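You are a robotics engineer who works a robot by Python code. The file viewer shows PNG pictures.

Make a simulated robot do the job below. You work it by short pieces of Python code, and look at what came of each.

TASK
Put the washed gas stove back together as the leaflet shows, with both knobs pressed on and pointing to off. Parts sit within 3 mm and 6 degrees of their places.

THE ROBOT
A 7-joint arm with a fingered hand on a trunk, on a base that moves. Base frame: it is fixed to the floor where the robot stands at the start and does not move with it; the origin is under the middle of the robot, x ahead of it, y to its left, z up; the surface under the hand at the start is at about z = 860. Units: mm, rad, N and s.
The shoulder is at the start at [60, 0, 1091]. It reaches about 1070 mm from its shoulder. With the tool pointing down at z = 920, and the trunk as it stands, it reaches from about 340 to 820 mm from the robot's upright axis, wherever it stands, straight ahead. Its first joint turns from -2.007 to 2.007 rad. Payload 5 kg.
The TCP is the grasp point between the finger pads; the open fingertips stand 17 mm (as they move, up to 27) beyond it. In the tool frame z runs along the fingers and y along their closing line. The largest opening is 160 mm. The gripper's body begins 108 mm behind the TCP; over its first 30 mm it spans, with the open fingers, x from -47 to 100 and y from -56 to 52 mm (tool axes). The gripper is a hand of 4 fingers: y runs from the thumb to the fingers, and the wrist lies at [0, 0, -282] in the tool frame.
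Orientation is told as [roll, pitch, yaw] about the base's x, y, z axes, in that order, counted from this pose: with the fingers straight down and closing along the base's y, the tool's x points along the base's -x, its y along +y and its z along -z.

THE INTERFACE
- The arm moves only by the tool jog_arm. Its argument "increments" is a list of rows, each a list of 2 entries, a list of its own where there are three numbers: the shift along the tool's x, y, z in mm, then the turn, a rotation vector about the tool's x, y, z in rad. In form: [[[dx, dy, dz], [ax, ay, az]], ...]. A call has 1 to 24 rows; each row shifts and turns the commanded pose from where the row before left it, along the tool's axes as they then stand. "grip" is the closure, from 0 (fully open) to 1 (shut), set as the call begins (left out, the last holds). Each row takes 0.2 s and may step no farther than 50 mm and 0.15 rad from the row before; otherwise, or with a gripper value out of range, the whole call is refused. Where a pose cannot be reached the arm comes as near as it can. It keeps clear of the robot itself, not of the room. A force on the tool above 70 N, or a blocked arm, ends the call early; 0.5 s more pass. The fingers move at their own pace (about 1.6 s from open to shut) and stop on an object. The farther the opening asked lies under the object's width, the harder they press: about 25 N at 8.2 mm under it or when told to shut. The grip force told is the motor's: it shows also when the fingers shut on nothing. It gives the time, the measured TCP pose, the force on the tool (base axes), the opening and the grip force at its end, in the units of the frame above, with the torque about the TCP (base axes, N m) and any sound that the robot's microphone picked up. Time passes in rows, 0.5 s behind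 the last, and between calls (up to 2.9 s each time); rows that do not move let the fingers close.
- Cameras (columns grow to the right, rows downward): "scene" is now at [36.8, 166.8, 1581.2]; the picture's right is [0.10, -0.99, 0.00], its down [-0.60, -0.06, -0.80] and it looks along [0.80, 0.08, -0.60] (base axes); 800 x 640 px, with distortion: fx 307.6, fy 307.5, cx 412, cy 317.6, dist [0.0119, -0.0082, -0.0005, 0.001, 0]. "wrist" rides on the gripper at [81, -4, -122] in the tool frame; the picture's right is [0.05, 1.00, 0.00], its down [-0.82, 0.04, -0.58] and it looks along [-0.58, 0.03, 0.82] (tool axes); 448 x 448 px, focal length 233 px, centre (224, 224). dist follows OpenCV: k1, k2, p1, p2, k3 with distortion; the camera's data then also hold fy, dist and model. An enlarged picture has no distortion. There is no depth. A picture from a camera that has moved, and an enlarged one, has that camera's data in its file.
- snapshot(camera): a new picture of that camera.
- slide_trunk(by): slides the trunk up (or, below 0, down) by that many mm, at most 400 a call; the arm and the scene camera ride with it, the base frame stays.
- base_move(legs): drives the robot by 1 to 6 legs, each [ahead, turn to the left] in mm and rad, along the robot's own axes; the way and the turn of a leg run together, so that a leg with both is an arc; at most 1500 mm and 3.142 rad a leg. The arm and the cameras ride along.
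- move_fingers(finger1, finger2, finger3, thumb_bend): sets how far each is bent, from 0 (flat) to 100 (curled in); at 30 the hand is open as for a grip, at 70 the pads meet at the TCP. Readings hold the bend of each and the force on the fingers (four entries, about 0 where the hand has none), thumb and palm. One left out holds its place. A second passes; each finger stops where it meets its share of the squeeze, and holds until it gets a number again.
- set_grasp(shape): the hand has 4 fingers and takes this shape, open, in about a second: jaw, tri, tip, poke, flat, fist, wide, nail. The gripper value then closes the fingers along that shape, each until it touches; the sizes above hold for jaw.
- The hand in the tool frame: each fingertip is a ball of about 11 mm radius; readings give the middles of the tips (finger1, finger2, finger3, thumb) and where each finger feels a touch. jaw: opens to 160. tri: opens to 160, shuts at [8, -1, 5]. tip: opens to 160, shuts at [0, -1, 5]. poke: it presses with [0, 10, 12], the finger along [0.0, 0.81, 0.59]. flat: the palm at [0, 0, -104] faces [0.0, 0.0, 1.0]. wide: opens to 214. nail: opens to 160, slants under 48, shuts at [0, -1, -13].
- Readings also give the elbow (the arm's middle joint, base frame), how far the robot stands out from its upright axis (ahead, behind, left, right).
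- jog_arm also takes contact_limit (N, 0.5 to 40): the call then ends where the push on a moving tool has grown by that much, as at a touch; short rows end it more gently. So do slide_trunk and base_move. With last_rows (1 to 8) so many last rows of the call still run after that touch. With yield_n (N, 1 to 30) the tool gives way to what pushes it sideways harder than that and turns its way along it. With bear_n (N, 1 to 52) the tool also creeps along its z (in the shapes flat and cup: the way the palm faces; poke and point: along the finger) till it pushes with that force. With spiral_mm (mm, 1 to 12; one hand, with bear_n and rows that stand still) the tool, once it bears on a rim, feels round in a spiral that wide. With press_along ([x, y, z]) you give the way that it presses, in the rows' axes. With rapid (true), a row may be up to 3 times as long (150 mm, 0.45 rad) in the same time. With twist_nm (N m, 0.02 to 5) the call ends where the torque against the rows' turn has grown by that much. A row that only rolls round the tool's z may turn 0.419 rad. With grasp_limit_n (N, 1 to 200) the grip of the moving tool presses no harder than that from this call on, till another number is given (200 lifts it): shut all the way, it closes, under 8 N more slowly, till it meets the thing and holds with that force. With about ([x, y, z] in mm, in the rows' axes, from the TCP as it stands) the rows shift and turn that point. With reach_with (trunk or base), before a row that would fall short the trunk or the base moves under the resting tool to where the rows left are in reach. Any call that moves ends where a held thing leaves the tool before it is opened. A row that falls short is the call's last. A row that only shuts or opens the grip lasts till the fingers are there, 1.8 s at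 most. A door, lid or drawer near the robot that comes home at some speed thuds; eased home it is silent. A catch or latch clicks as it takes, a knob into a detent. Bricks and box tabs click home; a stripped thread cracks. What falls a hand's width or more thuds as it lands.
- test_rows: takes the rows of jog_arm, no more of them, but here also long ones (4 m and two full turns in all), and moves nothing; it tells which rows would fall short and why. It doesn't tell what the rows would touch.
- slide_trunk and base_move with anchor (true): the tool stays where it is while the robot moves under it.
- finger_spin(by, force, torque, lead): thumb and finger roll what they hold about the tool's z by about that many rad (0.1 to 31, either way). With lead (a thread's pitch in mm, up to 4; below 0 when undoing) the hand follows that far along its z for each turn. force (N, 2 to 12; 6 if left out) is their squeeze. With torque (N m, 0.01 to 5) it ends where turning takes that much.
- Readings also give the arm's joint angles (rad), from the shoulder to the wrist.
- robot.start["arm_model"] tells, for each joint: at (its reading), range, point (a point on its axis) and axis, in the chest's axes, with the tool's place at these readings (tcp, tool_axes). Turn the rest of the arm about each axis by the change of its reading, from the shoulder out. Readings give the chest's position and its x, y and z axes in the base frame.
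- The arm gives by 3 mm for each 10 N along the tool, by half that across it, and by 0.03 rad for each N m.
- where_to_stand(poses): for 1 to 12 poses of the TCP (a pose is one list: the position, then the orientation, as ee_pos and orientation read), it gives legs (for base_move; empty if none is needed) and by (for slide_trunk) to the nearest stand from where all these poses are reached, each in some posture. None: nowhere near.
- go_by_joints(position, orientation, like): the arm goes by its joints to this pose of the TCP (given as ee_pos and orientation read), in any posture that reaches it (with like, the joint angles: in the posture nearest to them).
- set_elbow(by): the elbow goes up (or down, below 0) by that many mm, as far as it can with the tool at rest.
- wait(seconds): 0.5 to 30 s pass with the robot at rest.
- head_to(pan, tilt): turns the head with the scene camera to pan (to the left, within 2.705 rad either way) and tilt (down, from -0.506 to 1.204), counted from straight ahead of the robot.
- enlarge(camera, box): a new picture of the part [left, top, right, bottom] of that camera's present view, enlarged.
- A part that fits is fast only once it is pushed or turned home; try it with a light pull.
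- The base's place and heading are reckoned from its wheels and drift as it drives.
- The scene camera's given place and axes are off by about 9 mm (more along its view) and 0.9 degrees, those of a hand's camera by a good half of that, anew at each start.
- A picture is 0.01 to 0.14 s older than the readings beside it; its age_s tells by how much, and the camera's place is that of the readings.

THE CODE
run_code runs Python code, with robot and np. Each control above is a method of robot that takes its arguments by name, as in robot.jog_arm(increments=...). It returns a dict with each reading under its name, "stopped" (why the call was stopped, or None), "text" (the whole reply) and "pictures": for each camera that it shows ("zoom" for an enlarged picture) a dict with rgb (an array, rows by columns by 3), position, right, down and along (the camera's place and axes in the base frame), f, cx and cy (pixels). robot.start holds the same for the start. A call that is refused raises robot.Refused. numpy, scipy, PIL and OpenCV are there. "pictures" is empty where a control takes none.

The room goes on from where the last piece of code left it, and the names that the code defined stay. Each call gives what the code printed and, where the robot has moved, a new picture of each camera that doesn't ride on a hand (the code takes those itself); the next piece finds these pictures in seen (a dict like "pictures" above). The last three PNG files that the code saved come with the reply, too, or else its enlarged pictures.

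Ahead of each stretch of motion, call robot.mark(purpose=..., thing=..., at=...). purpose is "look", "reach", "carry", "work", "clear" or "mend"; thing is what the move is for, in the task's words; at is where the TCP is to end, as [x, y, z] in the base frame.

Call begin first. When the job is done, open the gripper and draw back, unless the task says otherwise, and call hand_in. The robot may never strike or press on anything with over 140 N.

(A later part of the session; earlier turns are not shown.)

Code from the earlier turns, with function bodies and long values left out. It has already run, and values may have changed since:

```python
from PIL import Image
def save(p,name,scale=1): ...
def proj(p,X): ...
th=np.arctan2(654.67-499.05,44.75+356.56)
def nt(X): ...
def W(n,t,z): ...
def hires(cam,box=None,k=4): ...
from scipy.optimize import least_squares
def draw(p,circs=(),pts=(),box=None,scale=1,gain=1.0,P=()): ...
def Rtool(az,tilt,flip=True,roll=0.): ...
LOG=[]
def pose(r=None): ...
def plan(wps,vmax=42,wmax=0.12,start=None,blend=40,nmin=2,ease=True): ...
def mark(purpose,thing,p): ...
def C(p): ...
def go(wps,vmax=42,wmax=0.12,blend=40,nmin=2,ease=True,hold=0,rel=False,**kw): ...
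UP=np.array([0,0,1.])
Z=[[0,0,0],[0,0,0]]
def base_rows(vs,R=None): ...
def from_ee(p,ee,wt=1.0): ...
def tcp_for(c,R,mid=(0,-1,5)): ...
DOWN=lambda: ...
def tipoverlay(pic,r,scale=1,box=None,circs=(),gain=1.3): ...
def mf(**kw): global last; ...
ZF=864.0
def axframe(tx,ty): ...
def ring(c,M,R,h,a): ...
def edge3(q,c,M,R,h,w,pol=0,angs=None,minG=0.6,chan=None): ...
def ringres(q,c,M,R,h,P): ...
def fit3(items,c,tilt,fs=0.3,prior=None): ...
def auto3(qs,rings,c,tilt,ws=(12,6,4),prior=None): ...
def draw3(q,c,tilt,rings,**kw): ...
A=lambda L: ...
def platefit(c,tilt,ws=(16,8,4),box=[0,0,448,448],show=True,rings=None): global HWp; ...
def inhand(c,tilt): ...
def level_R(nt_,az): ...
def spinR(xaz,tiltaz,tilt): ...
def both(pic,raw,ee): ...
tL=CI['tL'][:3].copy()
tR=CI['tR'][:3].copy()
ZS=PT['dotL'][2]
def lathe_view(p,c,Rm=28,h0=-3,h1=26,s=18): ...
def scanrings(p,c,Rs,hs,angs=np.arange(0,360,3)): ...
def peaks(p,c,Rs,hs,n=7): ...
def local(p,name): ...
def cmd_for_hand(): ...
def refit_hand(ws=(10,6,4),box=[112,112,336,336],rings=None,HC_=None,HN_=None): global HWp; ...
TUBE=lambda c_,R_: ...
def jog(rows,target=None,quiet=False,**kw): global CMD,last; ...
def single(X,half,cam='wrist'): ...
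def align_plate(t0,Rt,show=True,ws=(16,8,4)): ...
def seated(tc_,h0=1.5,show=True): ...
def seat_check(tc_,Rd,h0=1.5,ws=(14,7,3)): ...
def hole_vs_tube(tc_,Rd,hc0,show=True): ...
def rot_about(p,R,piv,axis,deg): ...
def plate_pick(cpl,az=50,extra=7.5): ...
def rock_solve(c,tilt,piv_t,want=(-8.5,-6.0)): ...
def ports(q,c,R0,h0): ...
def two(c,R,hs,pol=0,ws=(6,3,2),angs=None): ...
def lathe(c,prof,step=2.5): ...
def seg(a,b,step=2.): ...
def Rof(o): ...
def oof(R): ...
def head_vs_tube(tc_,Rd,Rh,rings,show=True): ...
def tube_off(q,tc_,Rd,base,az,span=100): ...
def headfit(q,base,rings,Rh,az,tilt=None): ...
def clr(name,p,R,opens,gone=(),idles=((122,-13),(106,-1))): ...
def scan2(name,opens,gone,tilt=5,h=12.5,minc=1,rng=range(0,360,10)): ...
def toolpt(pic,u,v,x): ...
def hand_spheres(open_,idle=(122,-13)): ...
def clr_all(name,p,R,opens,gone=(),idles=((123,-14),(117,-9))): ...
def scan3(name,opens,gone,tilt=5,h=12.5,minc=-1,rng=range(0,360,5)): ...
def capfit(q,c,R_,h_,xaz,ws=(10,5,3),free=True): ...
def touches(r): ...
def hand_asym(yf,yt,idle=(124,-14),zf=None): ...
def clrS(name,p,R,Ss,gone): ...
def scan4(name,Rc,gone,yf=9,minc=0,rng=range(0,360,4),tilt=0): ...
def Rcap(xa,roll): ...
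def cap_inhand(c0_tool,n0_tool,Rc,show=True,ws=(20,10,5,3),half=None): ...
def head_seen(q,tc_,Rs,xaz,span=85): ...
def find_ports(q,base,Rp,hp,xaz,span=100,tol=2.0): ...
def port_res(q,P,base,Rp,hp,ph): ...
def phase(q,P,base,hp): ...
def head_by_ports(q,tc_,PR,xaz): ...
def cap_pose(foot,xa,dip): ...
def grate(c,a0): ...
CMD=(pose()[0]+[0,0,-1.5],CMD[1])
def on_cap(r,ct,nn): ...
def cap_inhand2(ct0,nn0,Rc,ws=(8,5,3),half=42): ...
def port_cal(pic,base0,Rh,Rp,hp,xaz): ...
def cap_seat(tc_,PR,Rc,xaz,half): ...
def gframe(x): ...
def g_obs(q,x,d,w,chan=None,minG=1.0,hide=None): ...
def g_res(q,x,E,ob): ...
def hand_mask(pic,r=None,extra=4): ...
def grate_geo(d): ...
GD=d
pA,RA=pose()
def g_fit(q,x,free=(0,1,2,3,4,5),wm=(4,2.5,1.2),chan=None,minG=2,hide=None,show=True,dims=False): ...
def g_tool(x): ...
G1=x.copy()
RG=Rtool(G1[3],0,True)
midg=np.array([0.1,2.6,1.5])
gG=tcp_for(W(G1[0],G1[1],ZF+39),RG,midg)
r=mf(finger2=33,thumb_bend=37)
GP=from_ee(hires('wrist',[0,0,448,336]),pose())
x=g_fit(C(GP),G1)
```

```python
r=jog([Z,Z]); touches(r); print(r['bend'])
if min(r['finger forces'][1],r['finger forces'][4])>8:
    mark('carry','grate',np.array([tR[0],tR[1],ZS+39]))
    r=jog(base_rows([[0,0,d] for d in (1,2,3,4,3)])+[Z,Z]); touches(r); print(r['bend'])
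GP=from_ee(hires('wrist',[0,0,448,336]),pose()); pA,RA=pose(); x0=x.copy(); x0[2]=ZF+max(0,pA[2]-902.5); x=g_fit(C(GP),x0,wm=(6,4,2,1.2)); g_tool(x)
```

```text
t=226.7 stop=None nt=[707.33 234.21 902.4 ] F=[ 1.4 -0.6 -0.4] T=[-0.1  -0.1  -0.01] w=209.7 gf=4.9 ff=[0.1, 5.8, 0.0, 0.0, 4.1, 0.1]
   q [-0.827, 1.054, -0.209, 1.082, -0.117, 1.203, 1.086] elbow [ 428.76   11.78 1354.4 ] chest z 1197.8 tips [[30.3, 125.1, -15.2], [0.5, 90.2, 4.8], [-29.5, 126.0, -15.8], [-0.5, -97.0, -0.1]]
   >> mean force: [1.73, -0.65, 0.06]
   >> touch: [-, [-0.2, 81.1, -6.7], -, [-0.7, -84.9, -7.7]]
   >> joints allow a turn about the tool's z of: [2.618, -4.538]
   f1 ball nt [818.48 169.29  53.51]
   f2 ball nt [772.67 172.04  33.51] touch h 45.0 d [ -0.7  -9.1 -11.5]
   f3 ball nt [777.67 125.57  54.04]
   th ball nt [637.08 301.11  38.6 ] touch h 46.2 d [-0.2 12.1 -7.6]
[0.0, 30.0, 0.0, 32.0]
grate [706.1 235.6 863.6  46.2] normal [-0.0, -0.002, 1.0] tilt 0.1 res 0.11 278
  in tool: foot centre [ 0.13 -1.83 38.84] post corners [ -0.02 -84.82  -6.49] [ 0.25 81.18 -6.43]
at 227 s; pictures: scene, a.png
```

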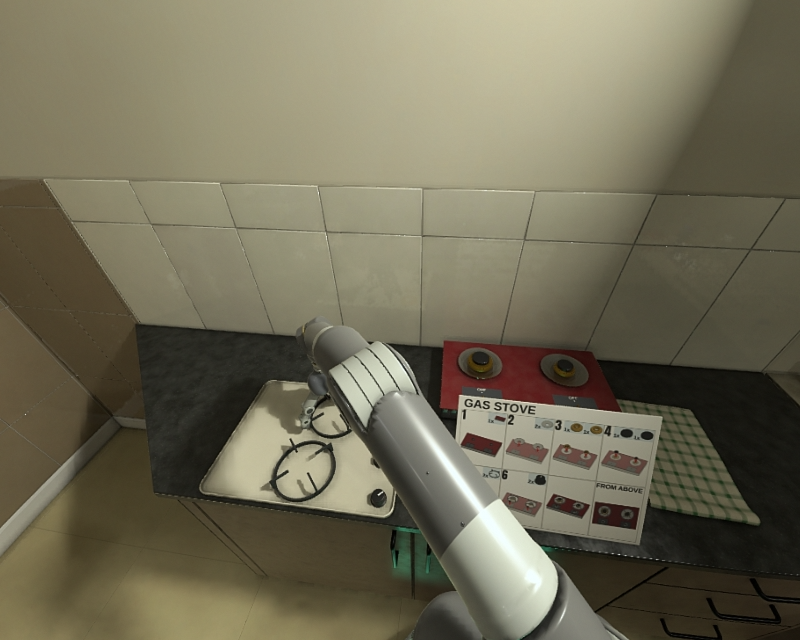

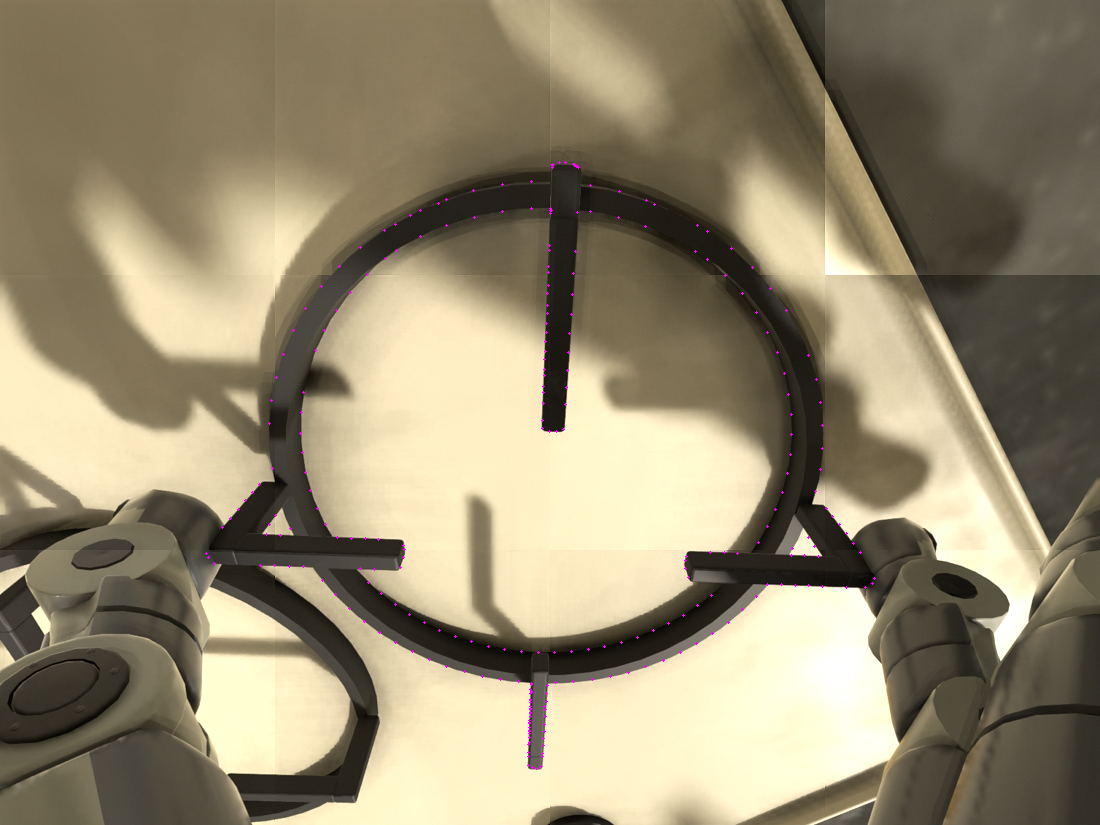

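```python
r=mf(finger2=35,thumb_bend=50); touches(r)
if min(r['finger forces'][1],r['finger forces'][4])>8:
    mark('carry','grate',np.array([tR[0],tR[1],ZS+39]))
    r=jog(base_rows([[0,0,d] for d in (1,2,3,4,3)])+[Z,Z]); touches(r); print(r['bend'])
GP=from_ee(hires('wrist',[0,0,448,336]),pose()); pA,RA=pose(); x0=x.copy(); x0[2]=ZF+max(0,pA[2]-902.5); x=g_fit(C(GP),x0,wm=(7,4,2,1.2)); g_tool(x)
```

```text
t=227.8 stop=None nt=[705.85 233.71 901.6 ] F=[-1.2  0.8  0.1] T=[0.04 0.14 0.04] w=207.2 gf=5.4 ff=[0.0, 4.8, 0.0, 0.1, 6.3, 0.1]
   q [-0.824, 1.054, -0.204, 1.082, -0.112, 1.203, 1.08] elbow [ 432.91    9.2  1357.7 ] chest z 1197.8 tips [[30.3, 125.1, -15.2], [0.0, 92.4, 3.8], [-29.5, 126.0, -15.8], [0.1, -95.3, 1.4]]
   >> mean force: [-0.62, 0.22, -0.05]
   >> touch: [-, [0.3, 81.4, -8.4], -, [0.8, -84.2, -5.9]]
   bend [0.0, 29.0, 0.0, 32.0]
   f1 ball nt [817.24 168.97  51.74]
   f2 ball nt [772.53 169.8   33.06] touch h 45.3 d [  0.3 -11.  -12.2]
   f3 ball nt [776.51 125.17  52.45]
   th ball nt [637.1  299.73  36.96] touch h 44.2 d [ 0.7 11.1 -7.3]
grate [705.9 233.8 863.   46.3] normal [0.001, 0.001, 1.0] tilt 0.1 res 0.12 264
  in tool: foot centre [ 0.14  0.28 38.65] post corners [ -0.04 -83.08  -5.99] [ 0.25 82.91 -7.31]
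at 228 s; pictures: scene, a.png
```

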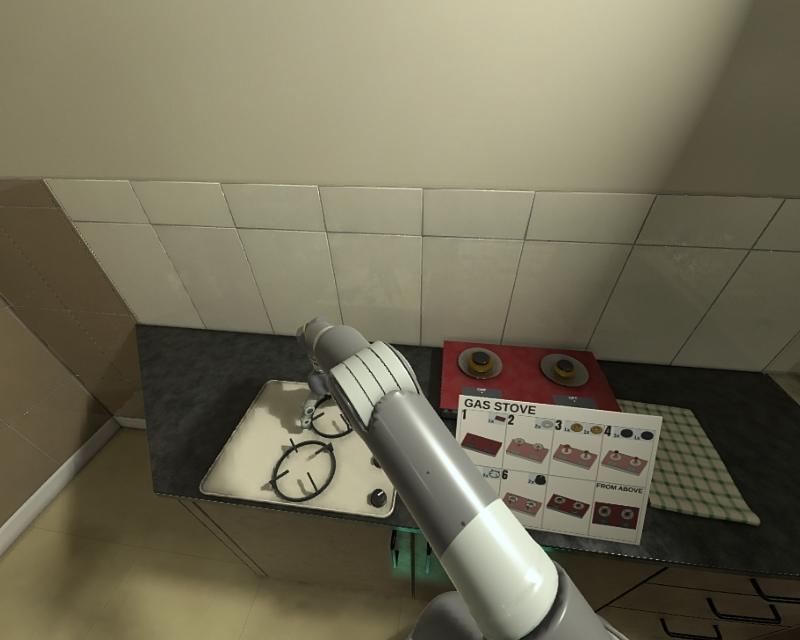

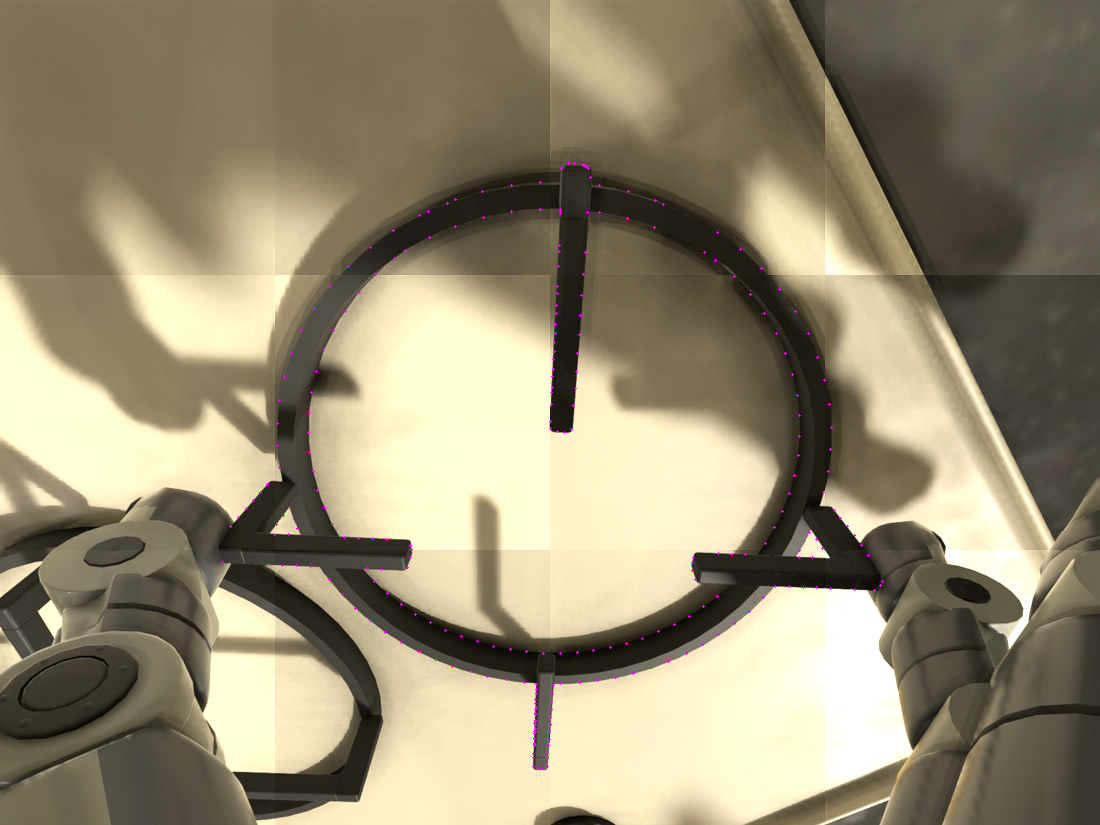

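```python
r=mf(thumb_bend=42); touches(r)
mark('carry','grate',np.array([tR[0],tR[1],ZS+39]))
r=jog(base_rows([[0,0,d] for d in (1,2,3,4,3)])+[Z,Z]); touches(r); print(r['bend'])
GP=from_ee(hires('wrist',[0,0,448,336]),pose()); pA,RA=pose()
tc_=0.5*(np.array(r['touch'][1])+r['touch'][3]) if r.get('touch') and r['touch'][1] is not None and r['touch'][3] is not None else None
x0=x.copy()
if tc_ is not None: x0[:3]=nt(pA+RA@tc_)-[0,0,45.3]
x=g_fit(C(GP),x0,wm=(7,4,2,1.2)); g_tool(x)
```

```text
t=229.2 stop=None nt=[706.83 233.76 903.1 ] F=[-0.7  0.6 -0.3] T=[ 0.07  0.14 -0.03] w=207.3 gf=3.6 ff=[0.0, 3.6, 0.0, 0.1, 4.5, 0.0]
   q [-0.822, 1.052, -0.204, 1.084, -0.112, 1.203, 1.08] elbow [ 430.36   11.48 1356.7 ] chest z 1197.8 tips [[30.3, 125.1, -15.2], [-0.2, 91.6, 3.4], [-29.5, 126.0, -15.8], [0.1, -95.3, 1.4]]
   >> mean force: [-1.05, 0.3, -0.3]
   >> touch: [-, [0.6, 83.1, -8.2], -, [0.3, -82.6, -5.7]]
   bend [0.0, 29.0, 0.0, 32.0]
   f1 ball nt [818.22 169.02  53.24]
   f2 ball nt [772.8  170.25  34.97] touch h 46.6 d [  0.8  -8.5 -11.6]
   f3 ball nt [777.5  125.22  53.95]
   th ball nt [638.09 299.78  38.46] touch h 45.5 d [ 0.2 12.7 -7.1]
t=231.0 stop=None nt=[706.63 232.98 918.  ] F=[-0.4 -0.4  0.1] T=[0.   0.04 0.  ] w=204.0 gf=2.3 ff=[0.0, 2.1, 0.1, 0.0, 2.4, 0.0]
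   q [-0.826, 1.033, -0.209, 1.086, -0.122, 1.225, 1.075] elbow [ 430.91    7.08 1364.3 ] chest z 1197.8 tips [[30.3, 125.1, -15.2], [-0.7, 91.9, 2.4], [-29.5, 126.0, -15.8], [0.5, -90.7, 1.6]]
   >> mean force: [-0.59, -0.42, 0.31]
   >> touch: [-, [0.1, 83.9, 6.9], -, [-0.2, -81.9, 8.7]]
   >> joints allow a turn about the tool's z of: [2.618, -4.363]
   f1 ball nt [817.84 168.    68.48]
   f2 ball nt [772.36 168.77  51.05] touch h 46.6 d [ 0.8 -8.   4.5]
   f3 ball nt [777.03 124.28  69.01]
   th ball nt [641.62 296.23  52.94] touch h 45.8 d [-0.7  8.8  7.1]
[0.0, 30.0, 0.0, 33.0]
grate [707.6 231.9 865.   46.1] normal [0.001, -0.002, 1.0] tilt 0.1 res 0.1 251
  in tool: foot centre [-0.21  1.77 52.98] post corners [ -0.25 -81.42   8.02] [-0.17 84.58  7.35]
at 231 s; pictures: scene, a.png
```

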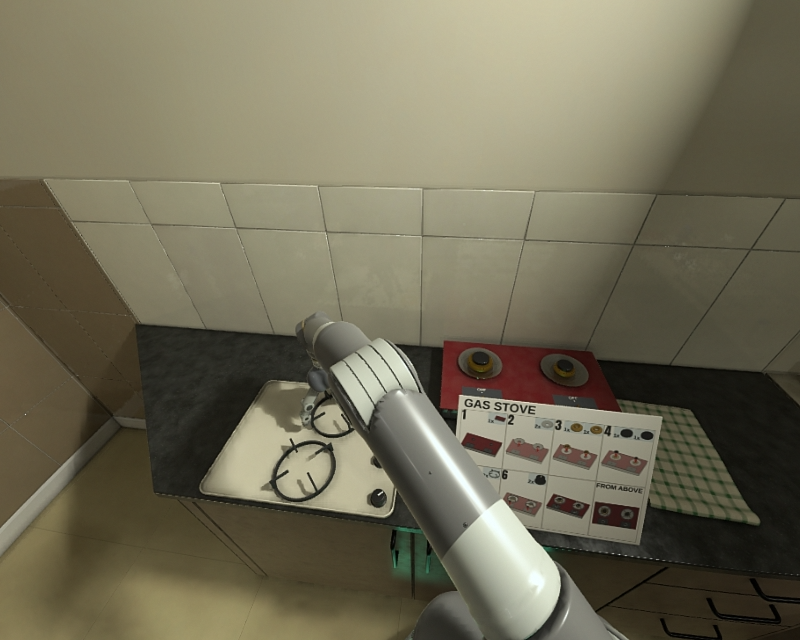

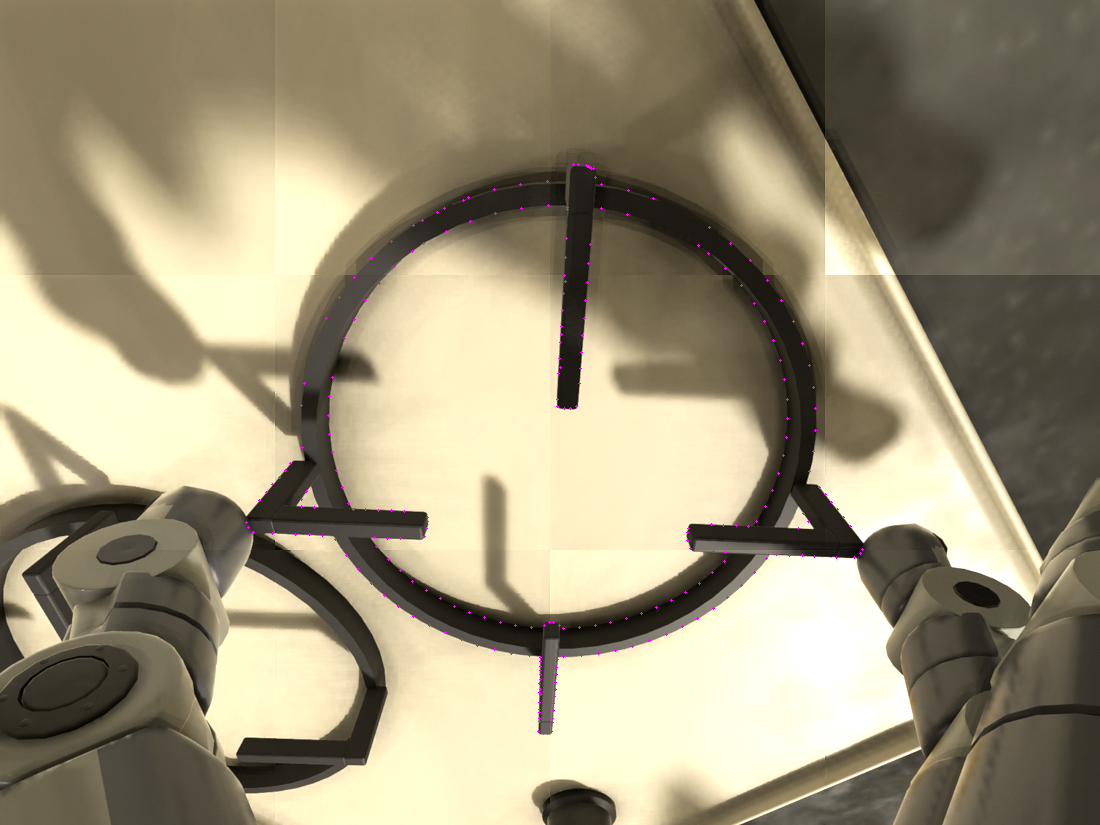

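```python
G1=np.array([707.6,231.9,ZF,46.15,0,0])
def arm_grip(G,roll=-6.5,hf=42.6):
    R_=Rtool(G[3],0,True,roll); e=-(Rtool(G[3],0,True)@np.array([0,1.,0]))   # toward the thumb's post
    c=W(G[0],G[1],ZF); tipf=c+e*(36-10.5)+[0,0,hf]; tipt=c+e*(83+12.5)
    p_=tipf-R_@np.array([0,47/2+10.5-0.8,6.0]); return p_,R_
gA,RAg=arm_grip(G1); print(nt(gA),'thumb ball h',(gA+RAg@[0,-37,4])[2]-ZF)
pA,RA=pose()
mark('mend','grate',gA)
r=go([(pA+[0,0,14],RA)],vmax=12)
r=robot.set_grasp(shape='tip'); last=r; LOG.append({k:v for k,v in r.items() if k!='pictures'})
r=go([(gA+[0,0,25],RAg)],vmax=20,grip=1-58/160,grasp_limit_n=22,hold=2); touches(r)
GP=from_ee(hires('wrist',[112,0,448,336]),pose()); x=g_fit(C(GP),G1,free=(0,1,3)); g_tool(x)
```

```text
[664.93 272.89 908.8 ] thumb ball h 36.640278104846175
t=232.0 stop=stopped in row 2: the held thing left the tool; the commanded pose is now the measured one nt=[707.73 232.77 927.5 ] F=[ 0.9 -0.7  0. ] T=[ 0.   -0.01 -0.03] w=201.4 gf=0.1 ff=[0.0, 0.0, 0.1, 0.1, 0.1, 0.1] err=[ 1.1  -0.21 -4.5 ] rot=[0. 0. 0.]
   q [-0.827, 1.018, -0.213, 1.086, -0.131, 1.244, 1.07] elbow [ 426.98    8.29 1367.7 ] chest z 1197.8 tips [[30.3, 125.1, -15.2], [0.2, 87.8, 3.8], [-29.5, 126.0, -15.8], [0.1, -87.8, 2.9]]
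   >> joints allow a turn about the tool's z of: [2.618, -4.363]
   >> stopped in row 2: the held thing left the tool; the commanded pose is now the measured one
t=234.5 stop=None nt=[665.21 274.68 934.3 ] F=[ 0.2 -0.2  0.3] T=[-0.01 -0.01 -0.02] w=80.6 gf=0.0 ff=[0.1, 0.1, 0.0, 0.1, 0.1, 0.0] err=[0.28 1.79 0.5 ] rot=[ 0.27  0.04 -0.16]
   q [-0.99, 1.023, -0.281, 1.08, -0.202, 1.253, 1.229] elbow [ 383.76   38.45 1369.8 ] chest z 1197.8 tips [[30.0, 122.7, -12.8], [-0.2, 43.1, 7.6], [-30.0, 125.1, -14.3], [-0.4, -57.8, 5.1]]
   >> mean force: [-0.09, 0.24, 0.09]
   >> joints allow a turn about the tool's z of: [2.618, -4.538]
   f1 ball nt [772.66 212.44  96.73]
   f2 ball nt [696.49 244.19  67.52]
   f3 ball nt [732.57 167.74  98.25]
   th ball nt [624.05 313.94  58.83]
grate [708.  232.  864.   46.1] normal [0.0, 0.0, 1.0] tilt 0.0 res 0.29 226
  in tool: foot centre [-1.24 52.28 76.56] post corners [ -1.28 -25.19  22.34] [ -0.85 139.79  40.73]
at 235 s; pictures: scene, a.png
```

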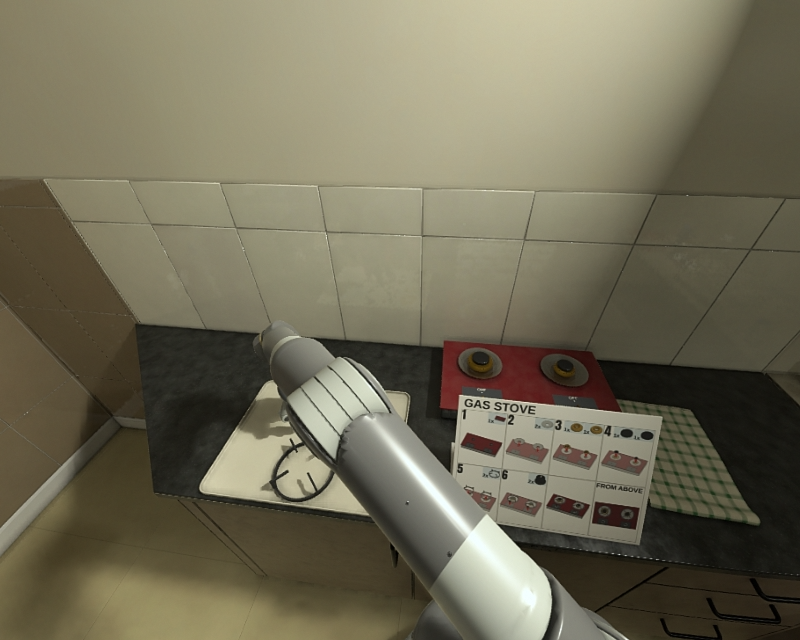

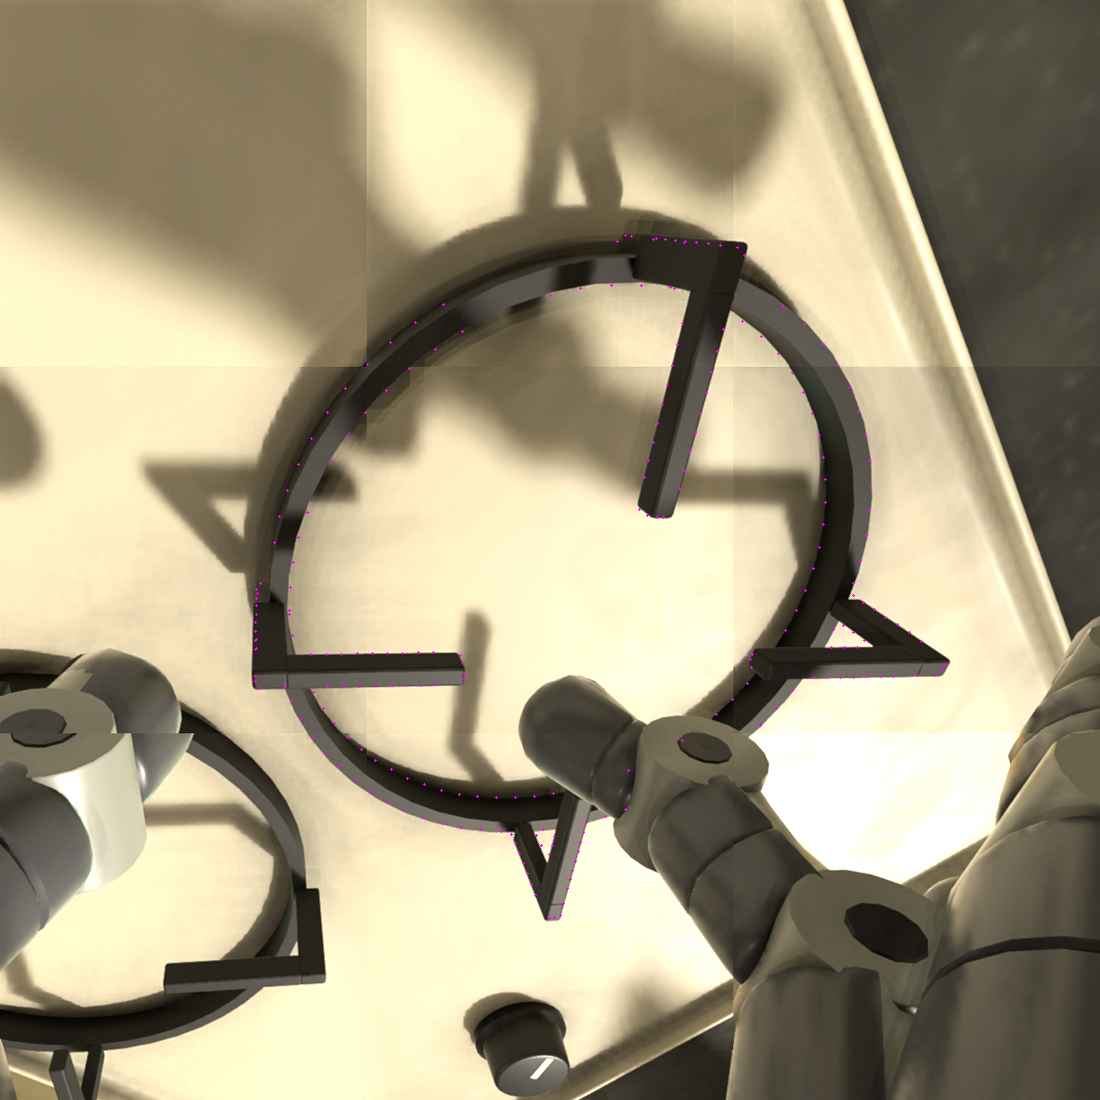

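```python
x=g_fit(C(GP),G1,show=False); g_tool(x); G1[:2]=x[:2]+0; 
x=g_fit(C(GP),G1,free=(0,1,2,3),show=False); G1[:2]=x[:2]; G1[3]=x[3]; dz=x[2]-ZF
gA,RAg=arm_grip(G1); gA=gA+[0,0,dz]
r=go([(gA,RAg)],vmax=10,hold=1,rel=True); touches(r)
GP=from_ee(hires('wrist',[112,0,448,336]),pose()); x=g_fit(C(GP),G1,free=(0,1,2,3)); ct_,Mt=g_tool(x)
def arm_ends(x):
    p_,R_=pose(); c,M=gframe(x); ks=[np.array([np.cos(a),np.sin(a),0]) for a in np.arange(4)*np.pi/2]; e=min(ks,key=lambda e:(R_.T@M@e)[1])
    a=R_.T@(c+M@(e*36+[0,0,42])-p_); b=R_.T@(c+M@(e*83+[0,0,36])-p_); print('  inner end',a,'post at h36',b); return a,b
arm_ends(x)
```

```text
grate [707.9 232.7 865.   46.1] normal [0.002, -0.002, 1.0] tilt 0.2 res 0.12 231
  in tool: foot centre [-0.76 51.83 75.49] post corners [ -0.81 -25.5   21.07] [ -0.39 139.43  39.9 ]
grate [707.9 232.7 865.   46.2] normal [0.0, 0.0, 1.0] tilt 0.0 res 0.13 234
t=236.1 stop=None nt=[663.75 272.02 908.6 ] F=[-0.8 -0.4  0.9] T=[ 0.01  0.   -0.02] w=58.0 gf=0.0 ff=[0.1, 0.0, 0.0, 0.1, 0.0, 0.1] err=[-1.52 -1.63 -1.19] rot=[-0.4  -0.06  0.29]
   q [-0.99, 1.056, -0.276, 1.084, -0.192, 1.215, 1.239] elbow [ 384.19   47.3  1355.9 ] chest z 1197.8 tips [[30.5, 125.4, -15.4], [0.1, 39.0, 6.8], [-30.0, 125.1, -14.3], [-0.4, -42.2, 4.4]]
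   >> joints allow a turn about the tool's z of: [2.443, -4.538]
   f1 ball nt [773.85 209.69  74.35]
   f2 ball nt [692.46 244.85  42.4 ]
   f3 ball nt [732.04 165.95  73.59]
   th ball nt [633.43 300.22  35.31]
grate [708.1 231.8 864.7  46.2] normal [0.0, 0.0, 1.0] tilt 0.0 res 0.14 241
  in tool: foot centre [ 1.65 54.36 50.54] post corners [  1.8  -22.78  -4.14] [  0.96 142.08  15.24]
  inner end [ 1.58 23.51  4.63] post at h36 [  1.85 -23.87   5.1 ]
at 236 s; pictures: scene, a.png
```

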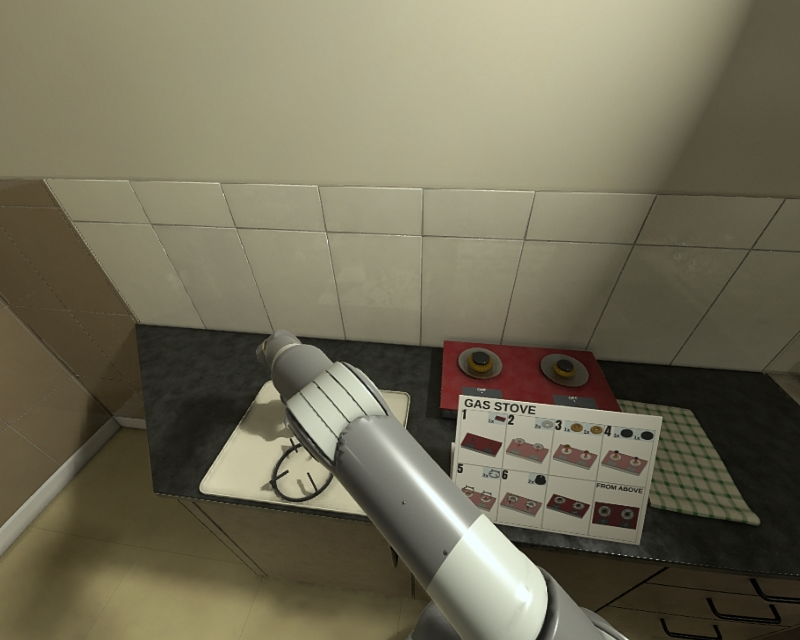

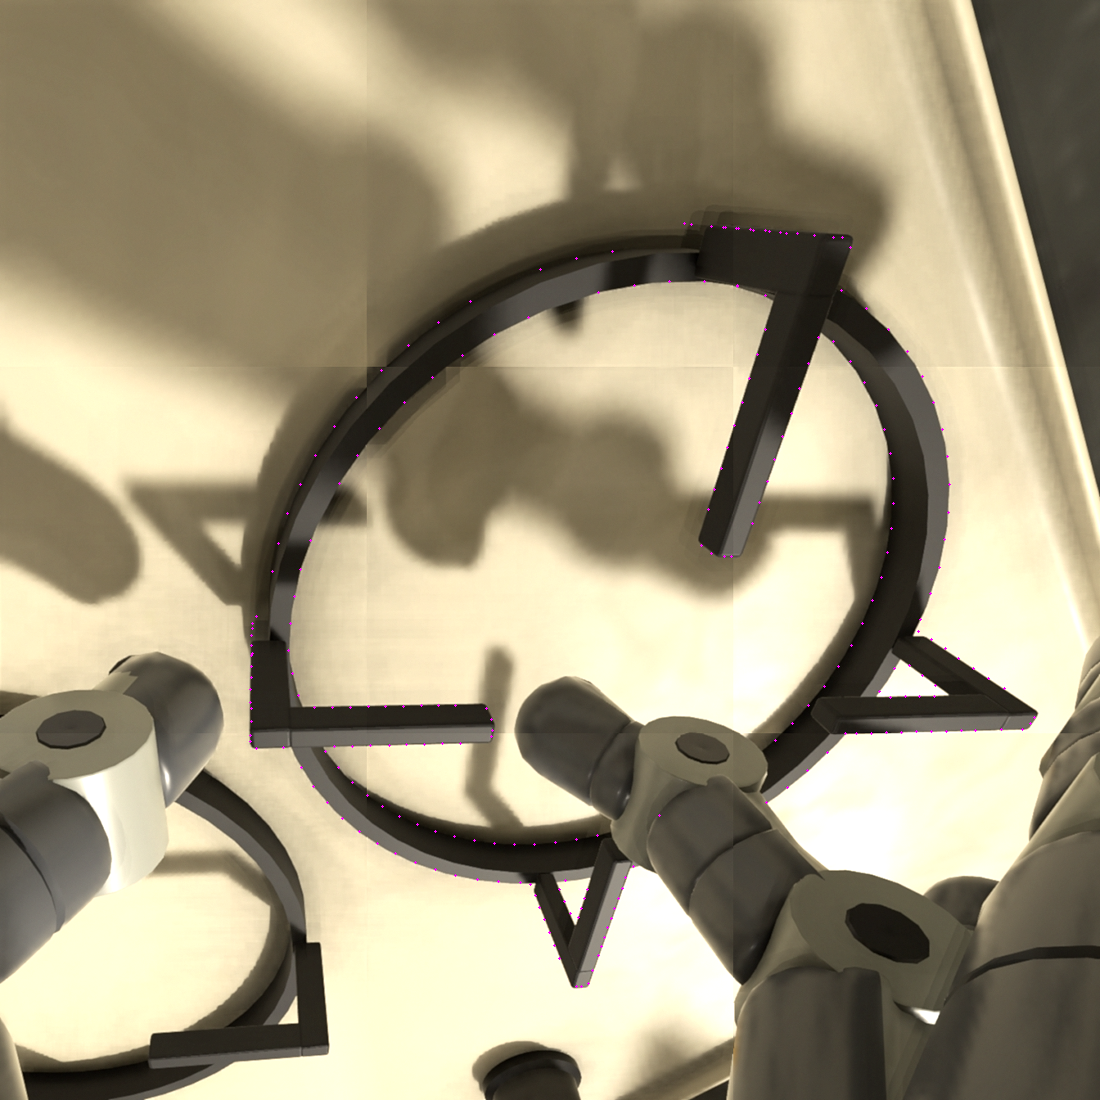

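```python
r=jog([[[1.7,0.5,-0.6],[0,0,0]]],quiet=True)
GP=from_ee(hires('wrist',[112,0,448,336]),pose()); x=g_fit(C(GP),x,free=(0,1,2,3),show=False); a,b=arm_ends(x)
if abs(a[0])<1.2 and abs(b[0])<1.2 and 2.5<a[2]<7:
    r=jog([Z],grip=1-34/160,grasp_limit_n=22); touches(r)
    if min(r['finger forces'][1],r['finger forces'][4])>10:
        mark('carry','grate',np.array([tR[0],tR[1],ZS+45])+W(-43,42,0))
        z0=pose()[0][2]
        r=jog(base_rows([[0,0,d] for d in (1.5,3,5,6,4)])+[Z]); touches(r)
        x0=x.copy(); x0[2]+=pose()[0][2]-z0-3
        GP=from_ee(hires('wrist',[112,0,448,336]),pose()); x=g_fit(C(GP),x0,wm=(8,5,2.5,1.2)); ct_,Mt=g_tool(x); arm_ends(x)
```

```text
grate [707.9 231.5 865.5  46.2] normal [0.0, 0.0, 1.0] tilt 0.0 res 0.13 232
  inner end [-0.55 22.49  5.59] post at h36 [ -0.29 -24.89   6.07]
t=237.8 stop=None nt=[665.15 272.87 910.  ] F=[ 0.3 -0.8  0.6] T=[ 0.05  0.04 -0.01] w=43.0 gf=21.6 ff=[0.0, 19.5, 0.0, 0.0, 19.3, 0.0]
   q [-0.988, 1.059, -0.276, 1.073, -0.192, 1.222, 1.236] elbow [ 387.9    42.75 1354.9 ] chest z 1197.8 tips [[30.1, 108.9, -2.3], [-0.1, 30.0, 5.6], [-30.6, 107.4, -1.3], [0.1, -34.8, 4.8]]
   >> mean force: [0.06, 0.2, 0.14]
   >> touch: [-, [0.2, 23.0, 4.6], -, [-0.2, -25.1, 5.3]]
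   >> joints allow a turn about the tool's z of: [2.443, -4.538]
   f1 ball nt [764.09 220.34  60.89]
   f2 ball nt [687.15 251.82  43.91] touch h 44.1 d [ 0.3 -7.  -1. ]
   f3 ball nt [721.27 177.3   59.72]
   th ball nt [640.57 296.38  37.2 ] touch h 37.8 d [-0.3  9.7  0.5]
t=239.3 stop=None nt=[665.4  272.67 929.3 ] F=[ 0.2 -0.4 -2.3] T=[0.05 0.13 0.01] w=42.8 gf=21.9 ff=[0.0, 20.1, 0.0, 0.0, 19.9, 0.1]
   q [-0.986, 1.031, -0.279, 1.073, -0.202, 1.255, 1.218] elbow [ 385.17   42.09 1366.2 ] chest z 1197.8 tips [[30.4, 97.3, 4.3], [-0.1, 30.0, 5.6], [-29.8, 107.7, -0.9], [0.1, -34.8, 4.8]]
   >> touch: [-, [-0.8, 22.3, 4.9], -, [-0.4, -24.7, 5.0]]
   >> joints allow a turn about the tool's z of: [2.618, -4.538]
   f1 ball nt [756.78 227.75  71.77]
   f2 ball nt [687.38 251.63  63.06] touch h 62.9 d [-0.7 -7.7 -0.7]
   f3 ball nt [722.37 177.4   78.15]
   th ball nt [640.78 296.2   56.67] touch h 57.6 d [-0.5 10.1  0.2]
grate [707.5 232.3 882.3  46.2] normal [0.024, -0.025, 0.999] tilt 2.0 res 0.09 221
  in tool: foot centre [-0.15 52.75 53.13] post corners [  0.05 -22.79  -3.74] [ -0.56 141.45  20.37]
  inner end [-0.11 23.23  6.35] post at h36 [  0.07 -24.14   5.46]
at 239 s; pictures: scene, a.png
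```

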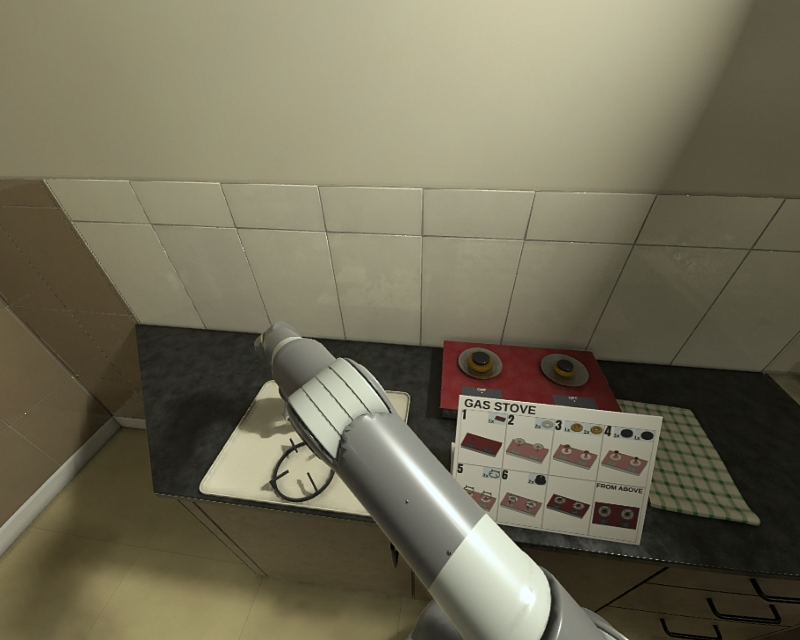

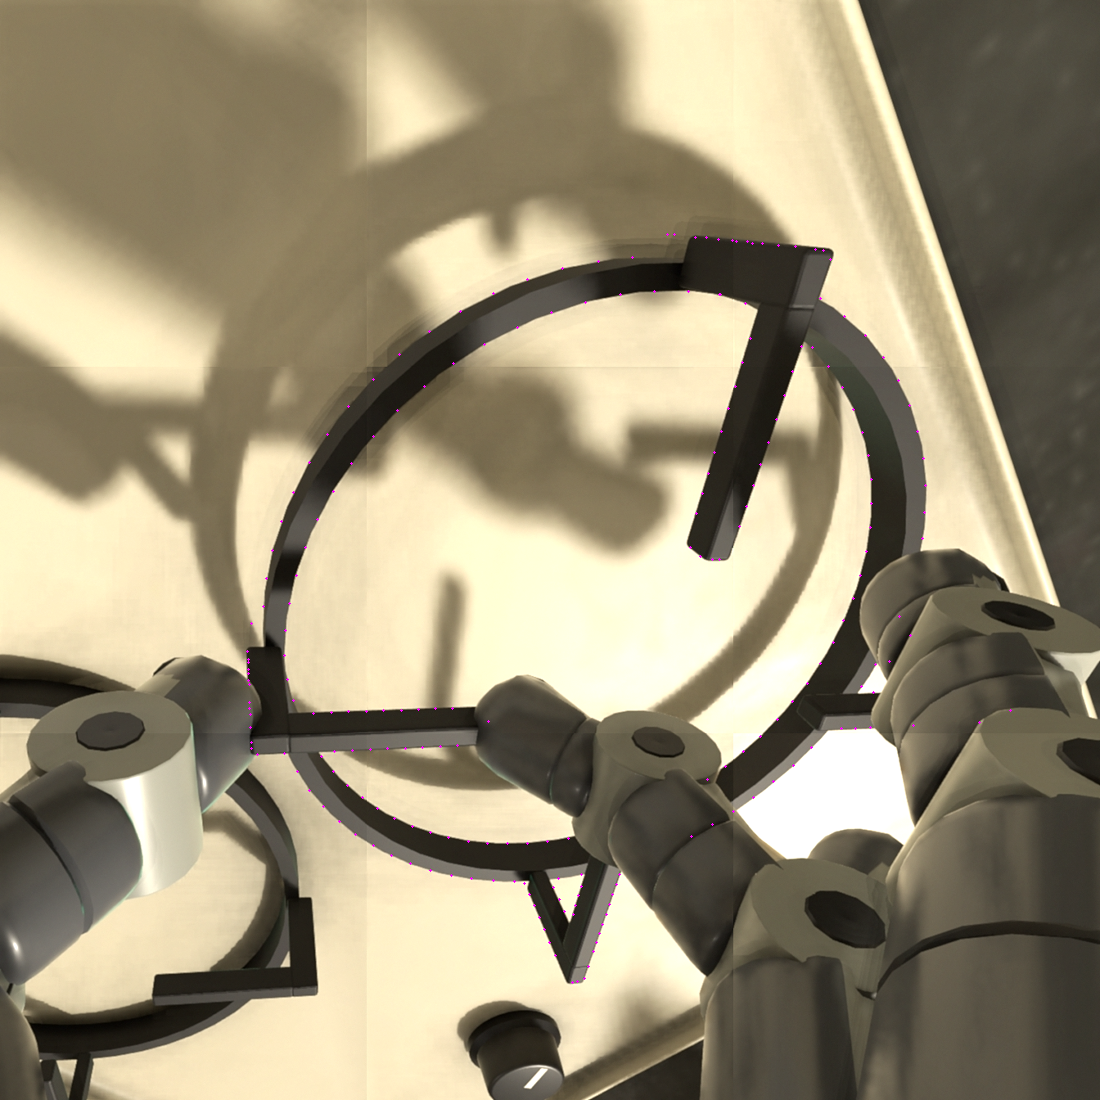

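```python
def g_pose(n,t,z,yaw,ct_,Mt):
    c,M=gframe([n,t,z,yaw,0,0]); R_=M@Mt.T; return c-R_@ct_,R_
cR=nt(tR); cL=nt(tL)
wps=[g_pose(745,185,945,46.15,ct_,Mt),g_pose(885,-20,988,46.15,ct_,Mt),g_pose(927.3,-468,984,46.15,ct_,Mt),g_pose(927.3,-471.9,950,46.15,ct_,Mt)]
print(len(plan(wps,42,0.1,start=CMD,blend=60)))
r=go(wps,vmax=42,wmax=0.1,blend=60); touches(r)
def g_now(ct_,Mt):
    p_,R_=pose(); c=nt(p_+R_@ct_); M=R_@Mt; nz=M[:,2]; t0=np.cross(UP,nz)[:2]; A=axframe(*t0).T@M
    return np.r_[c,np.degrees(np.arctan2(A[1,0],A[0,0])-th),t0]
GP=from_ee(hires('wrist',[112,0,448,336]),pose()); q=C(GP)
x=g_fit(q,g_now(ct_,Mt),wm=(3,2,1.2),chan=(1,0,0),minG=1.5); g_tool(x)
```

```text
22
t=244.1 stop=None nt=[ 883.93 -429.43  998.2 ] F=[ 0.5  0.4 -3.3] T=[0.06 0.1  0.02] w=42.7 gf=21.7 ff=[0.1, 20.4, 0.1, 0.0, 20.3, 0.0] err=[-0.18  0.94  3.29] rot=[-0.32 -0.2  -0.43]
   q [0.08, 0.852, -0.3, 1.237, -0.129, 1.119, 0.141] elbow [ 509.21 -281.12 1423.3 ] chest z 1197.8 tips [[29.8, 95.5, 4.1], [-0.1, 30.0, 5.6], [-29.8, 107.7, -0.9], [0.1, -34.8, 4.8]]
   >> touch: [-, [0.5, 23.0, 5.5], -, [0.1, -24.0, 4.3]]
   >> joints allow a turn about the tool's z of: [3.84, -3.491]
   f1 ball nt [ 972.98 -474.07  144.33]
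   f2 ball nt [ 905.78 -450.72  133.18] touch h 132.2 d [ 0.6 -7.  -0.1]
   f3 ball nt [ 939.69 -524.73  151.47]
   th ball nt [ 859.76 -405.98  124.22] touch h 126.3 d [ 0.  10.8 -0.5]
grate [ 927.1 -471.1  953.2   45.8] normal [-0.001, -0.001, 1.0] tilt 0.1 res 0.11 208
  in tool: foot centre [ 0.33 52.58 53.55] post corners [  0.19 -22.66  -3.73] [ -0.15 141.45  21.26]
at 244 s; pictures: scene, a.png
```

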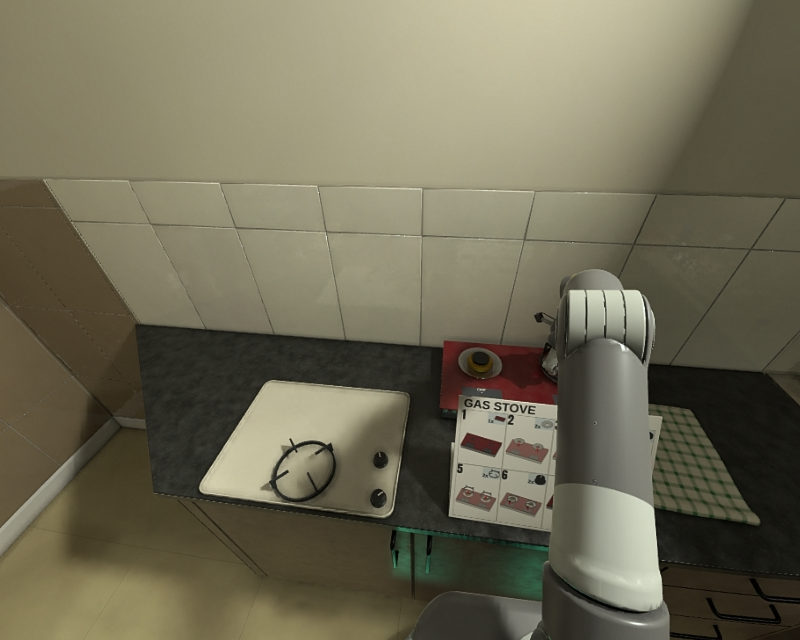

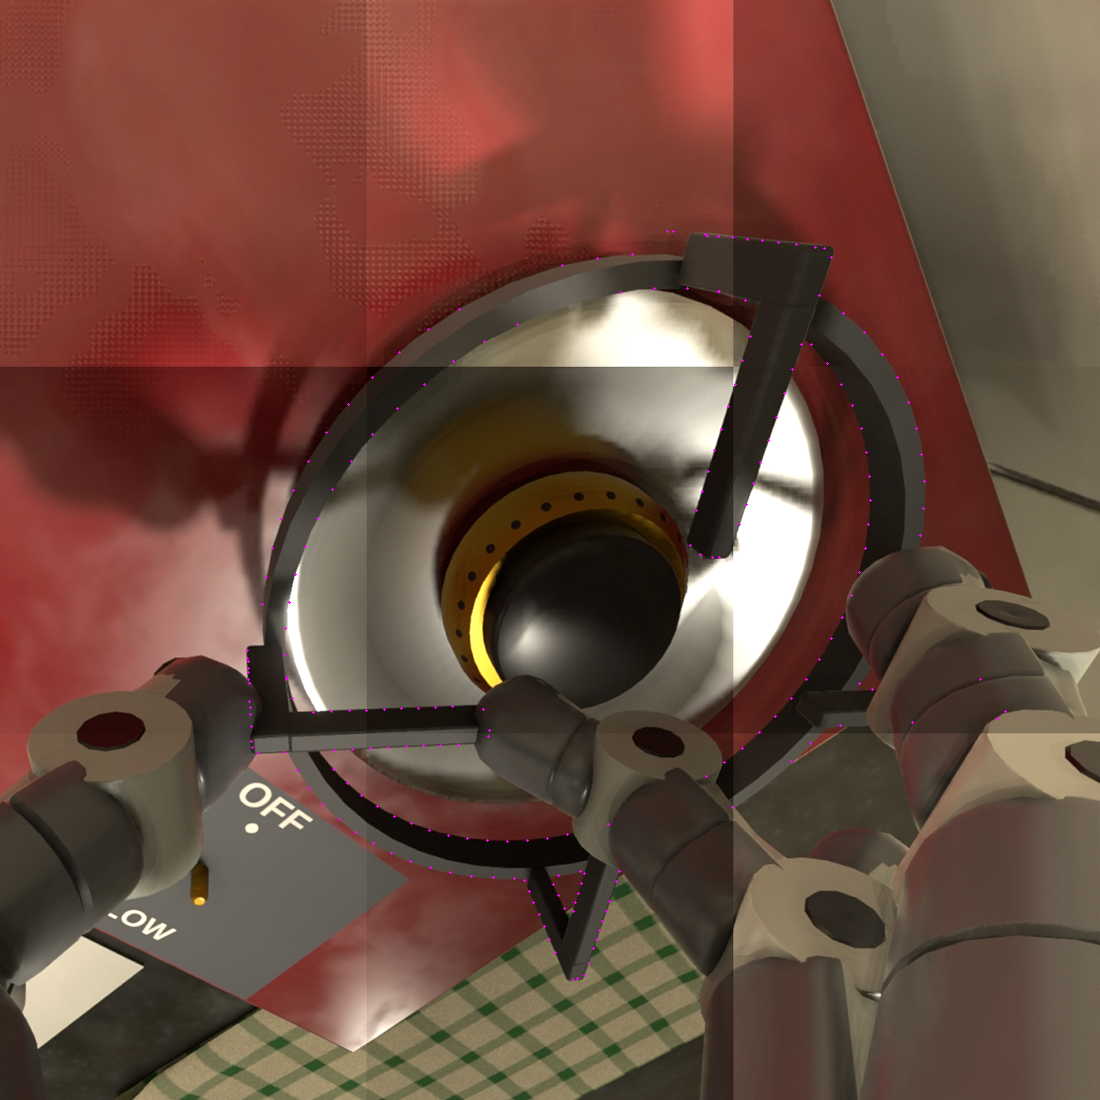

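```python
import inspect
print(x, ct_, Mt)
save(GP['rgb'],'cur.png') if False else None
```

```text
[ 927.11 -471.14  953.17   45.82    0.     -0.  ] [-0.15 52.75 53.13] [[ 1.    0.   -0.  ]
 [ 0.   -0.99  0.15]
 [-0.   -0.15 -0.99]]
at 244 s; pictures: none, as the robot has not moved
```

```python
save(GP,'a.png',1100/GP['rgb'].shape[1])
```

```text
at 244 s; pictures: a.png
```

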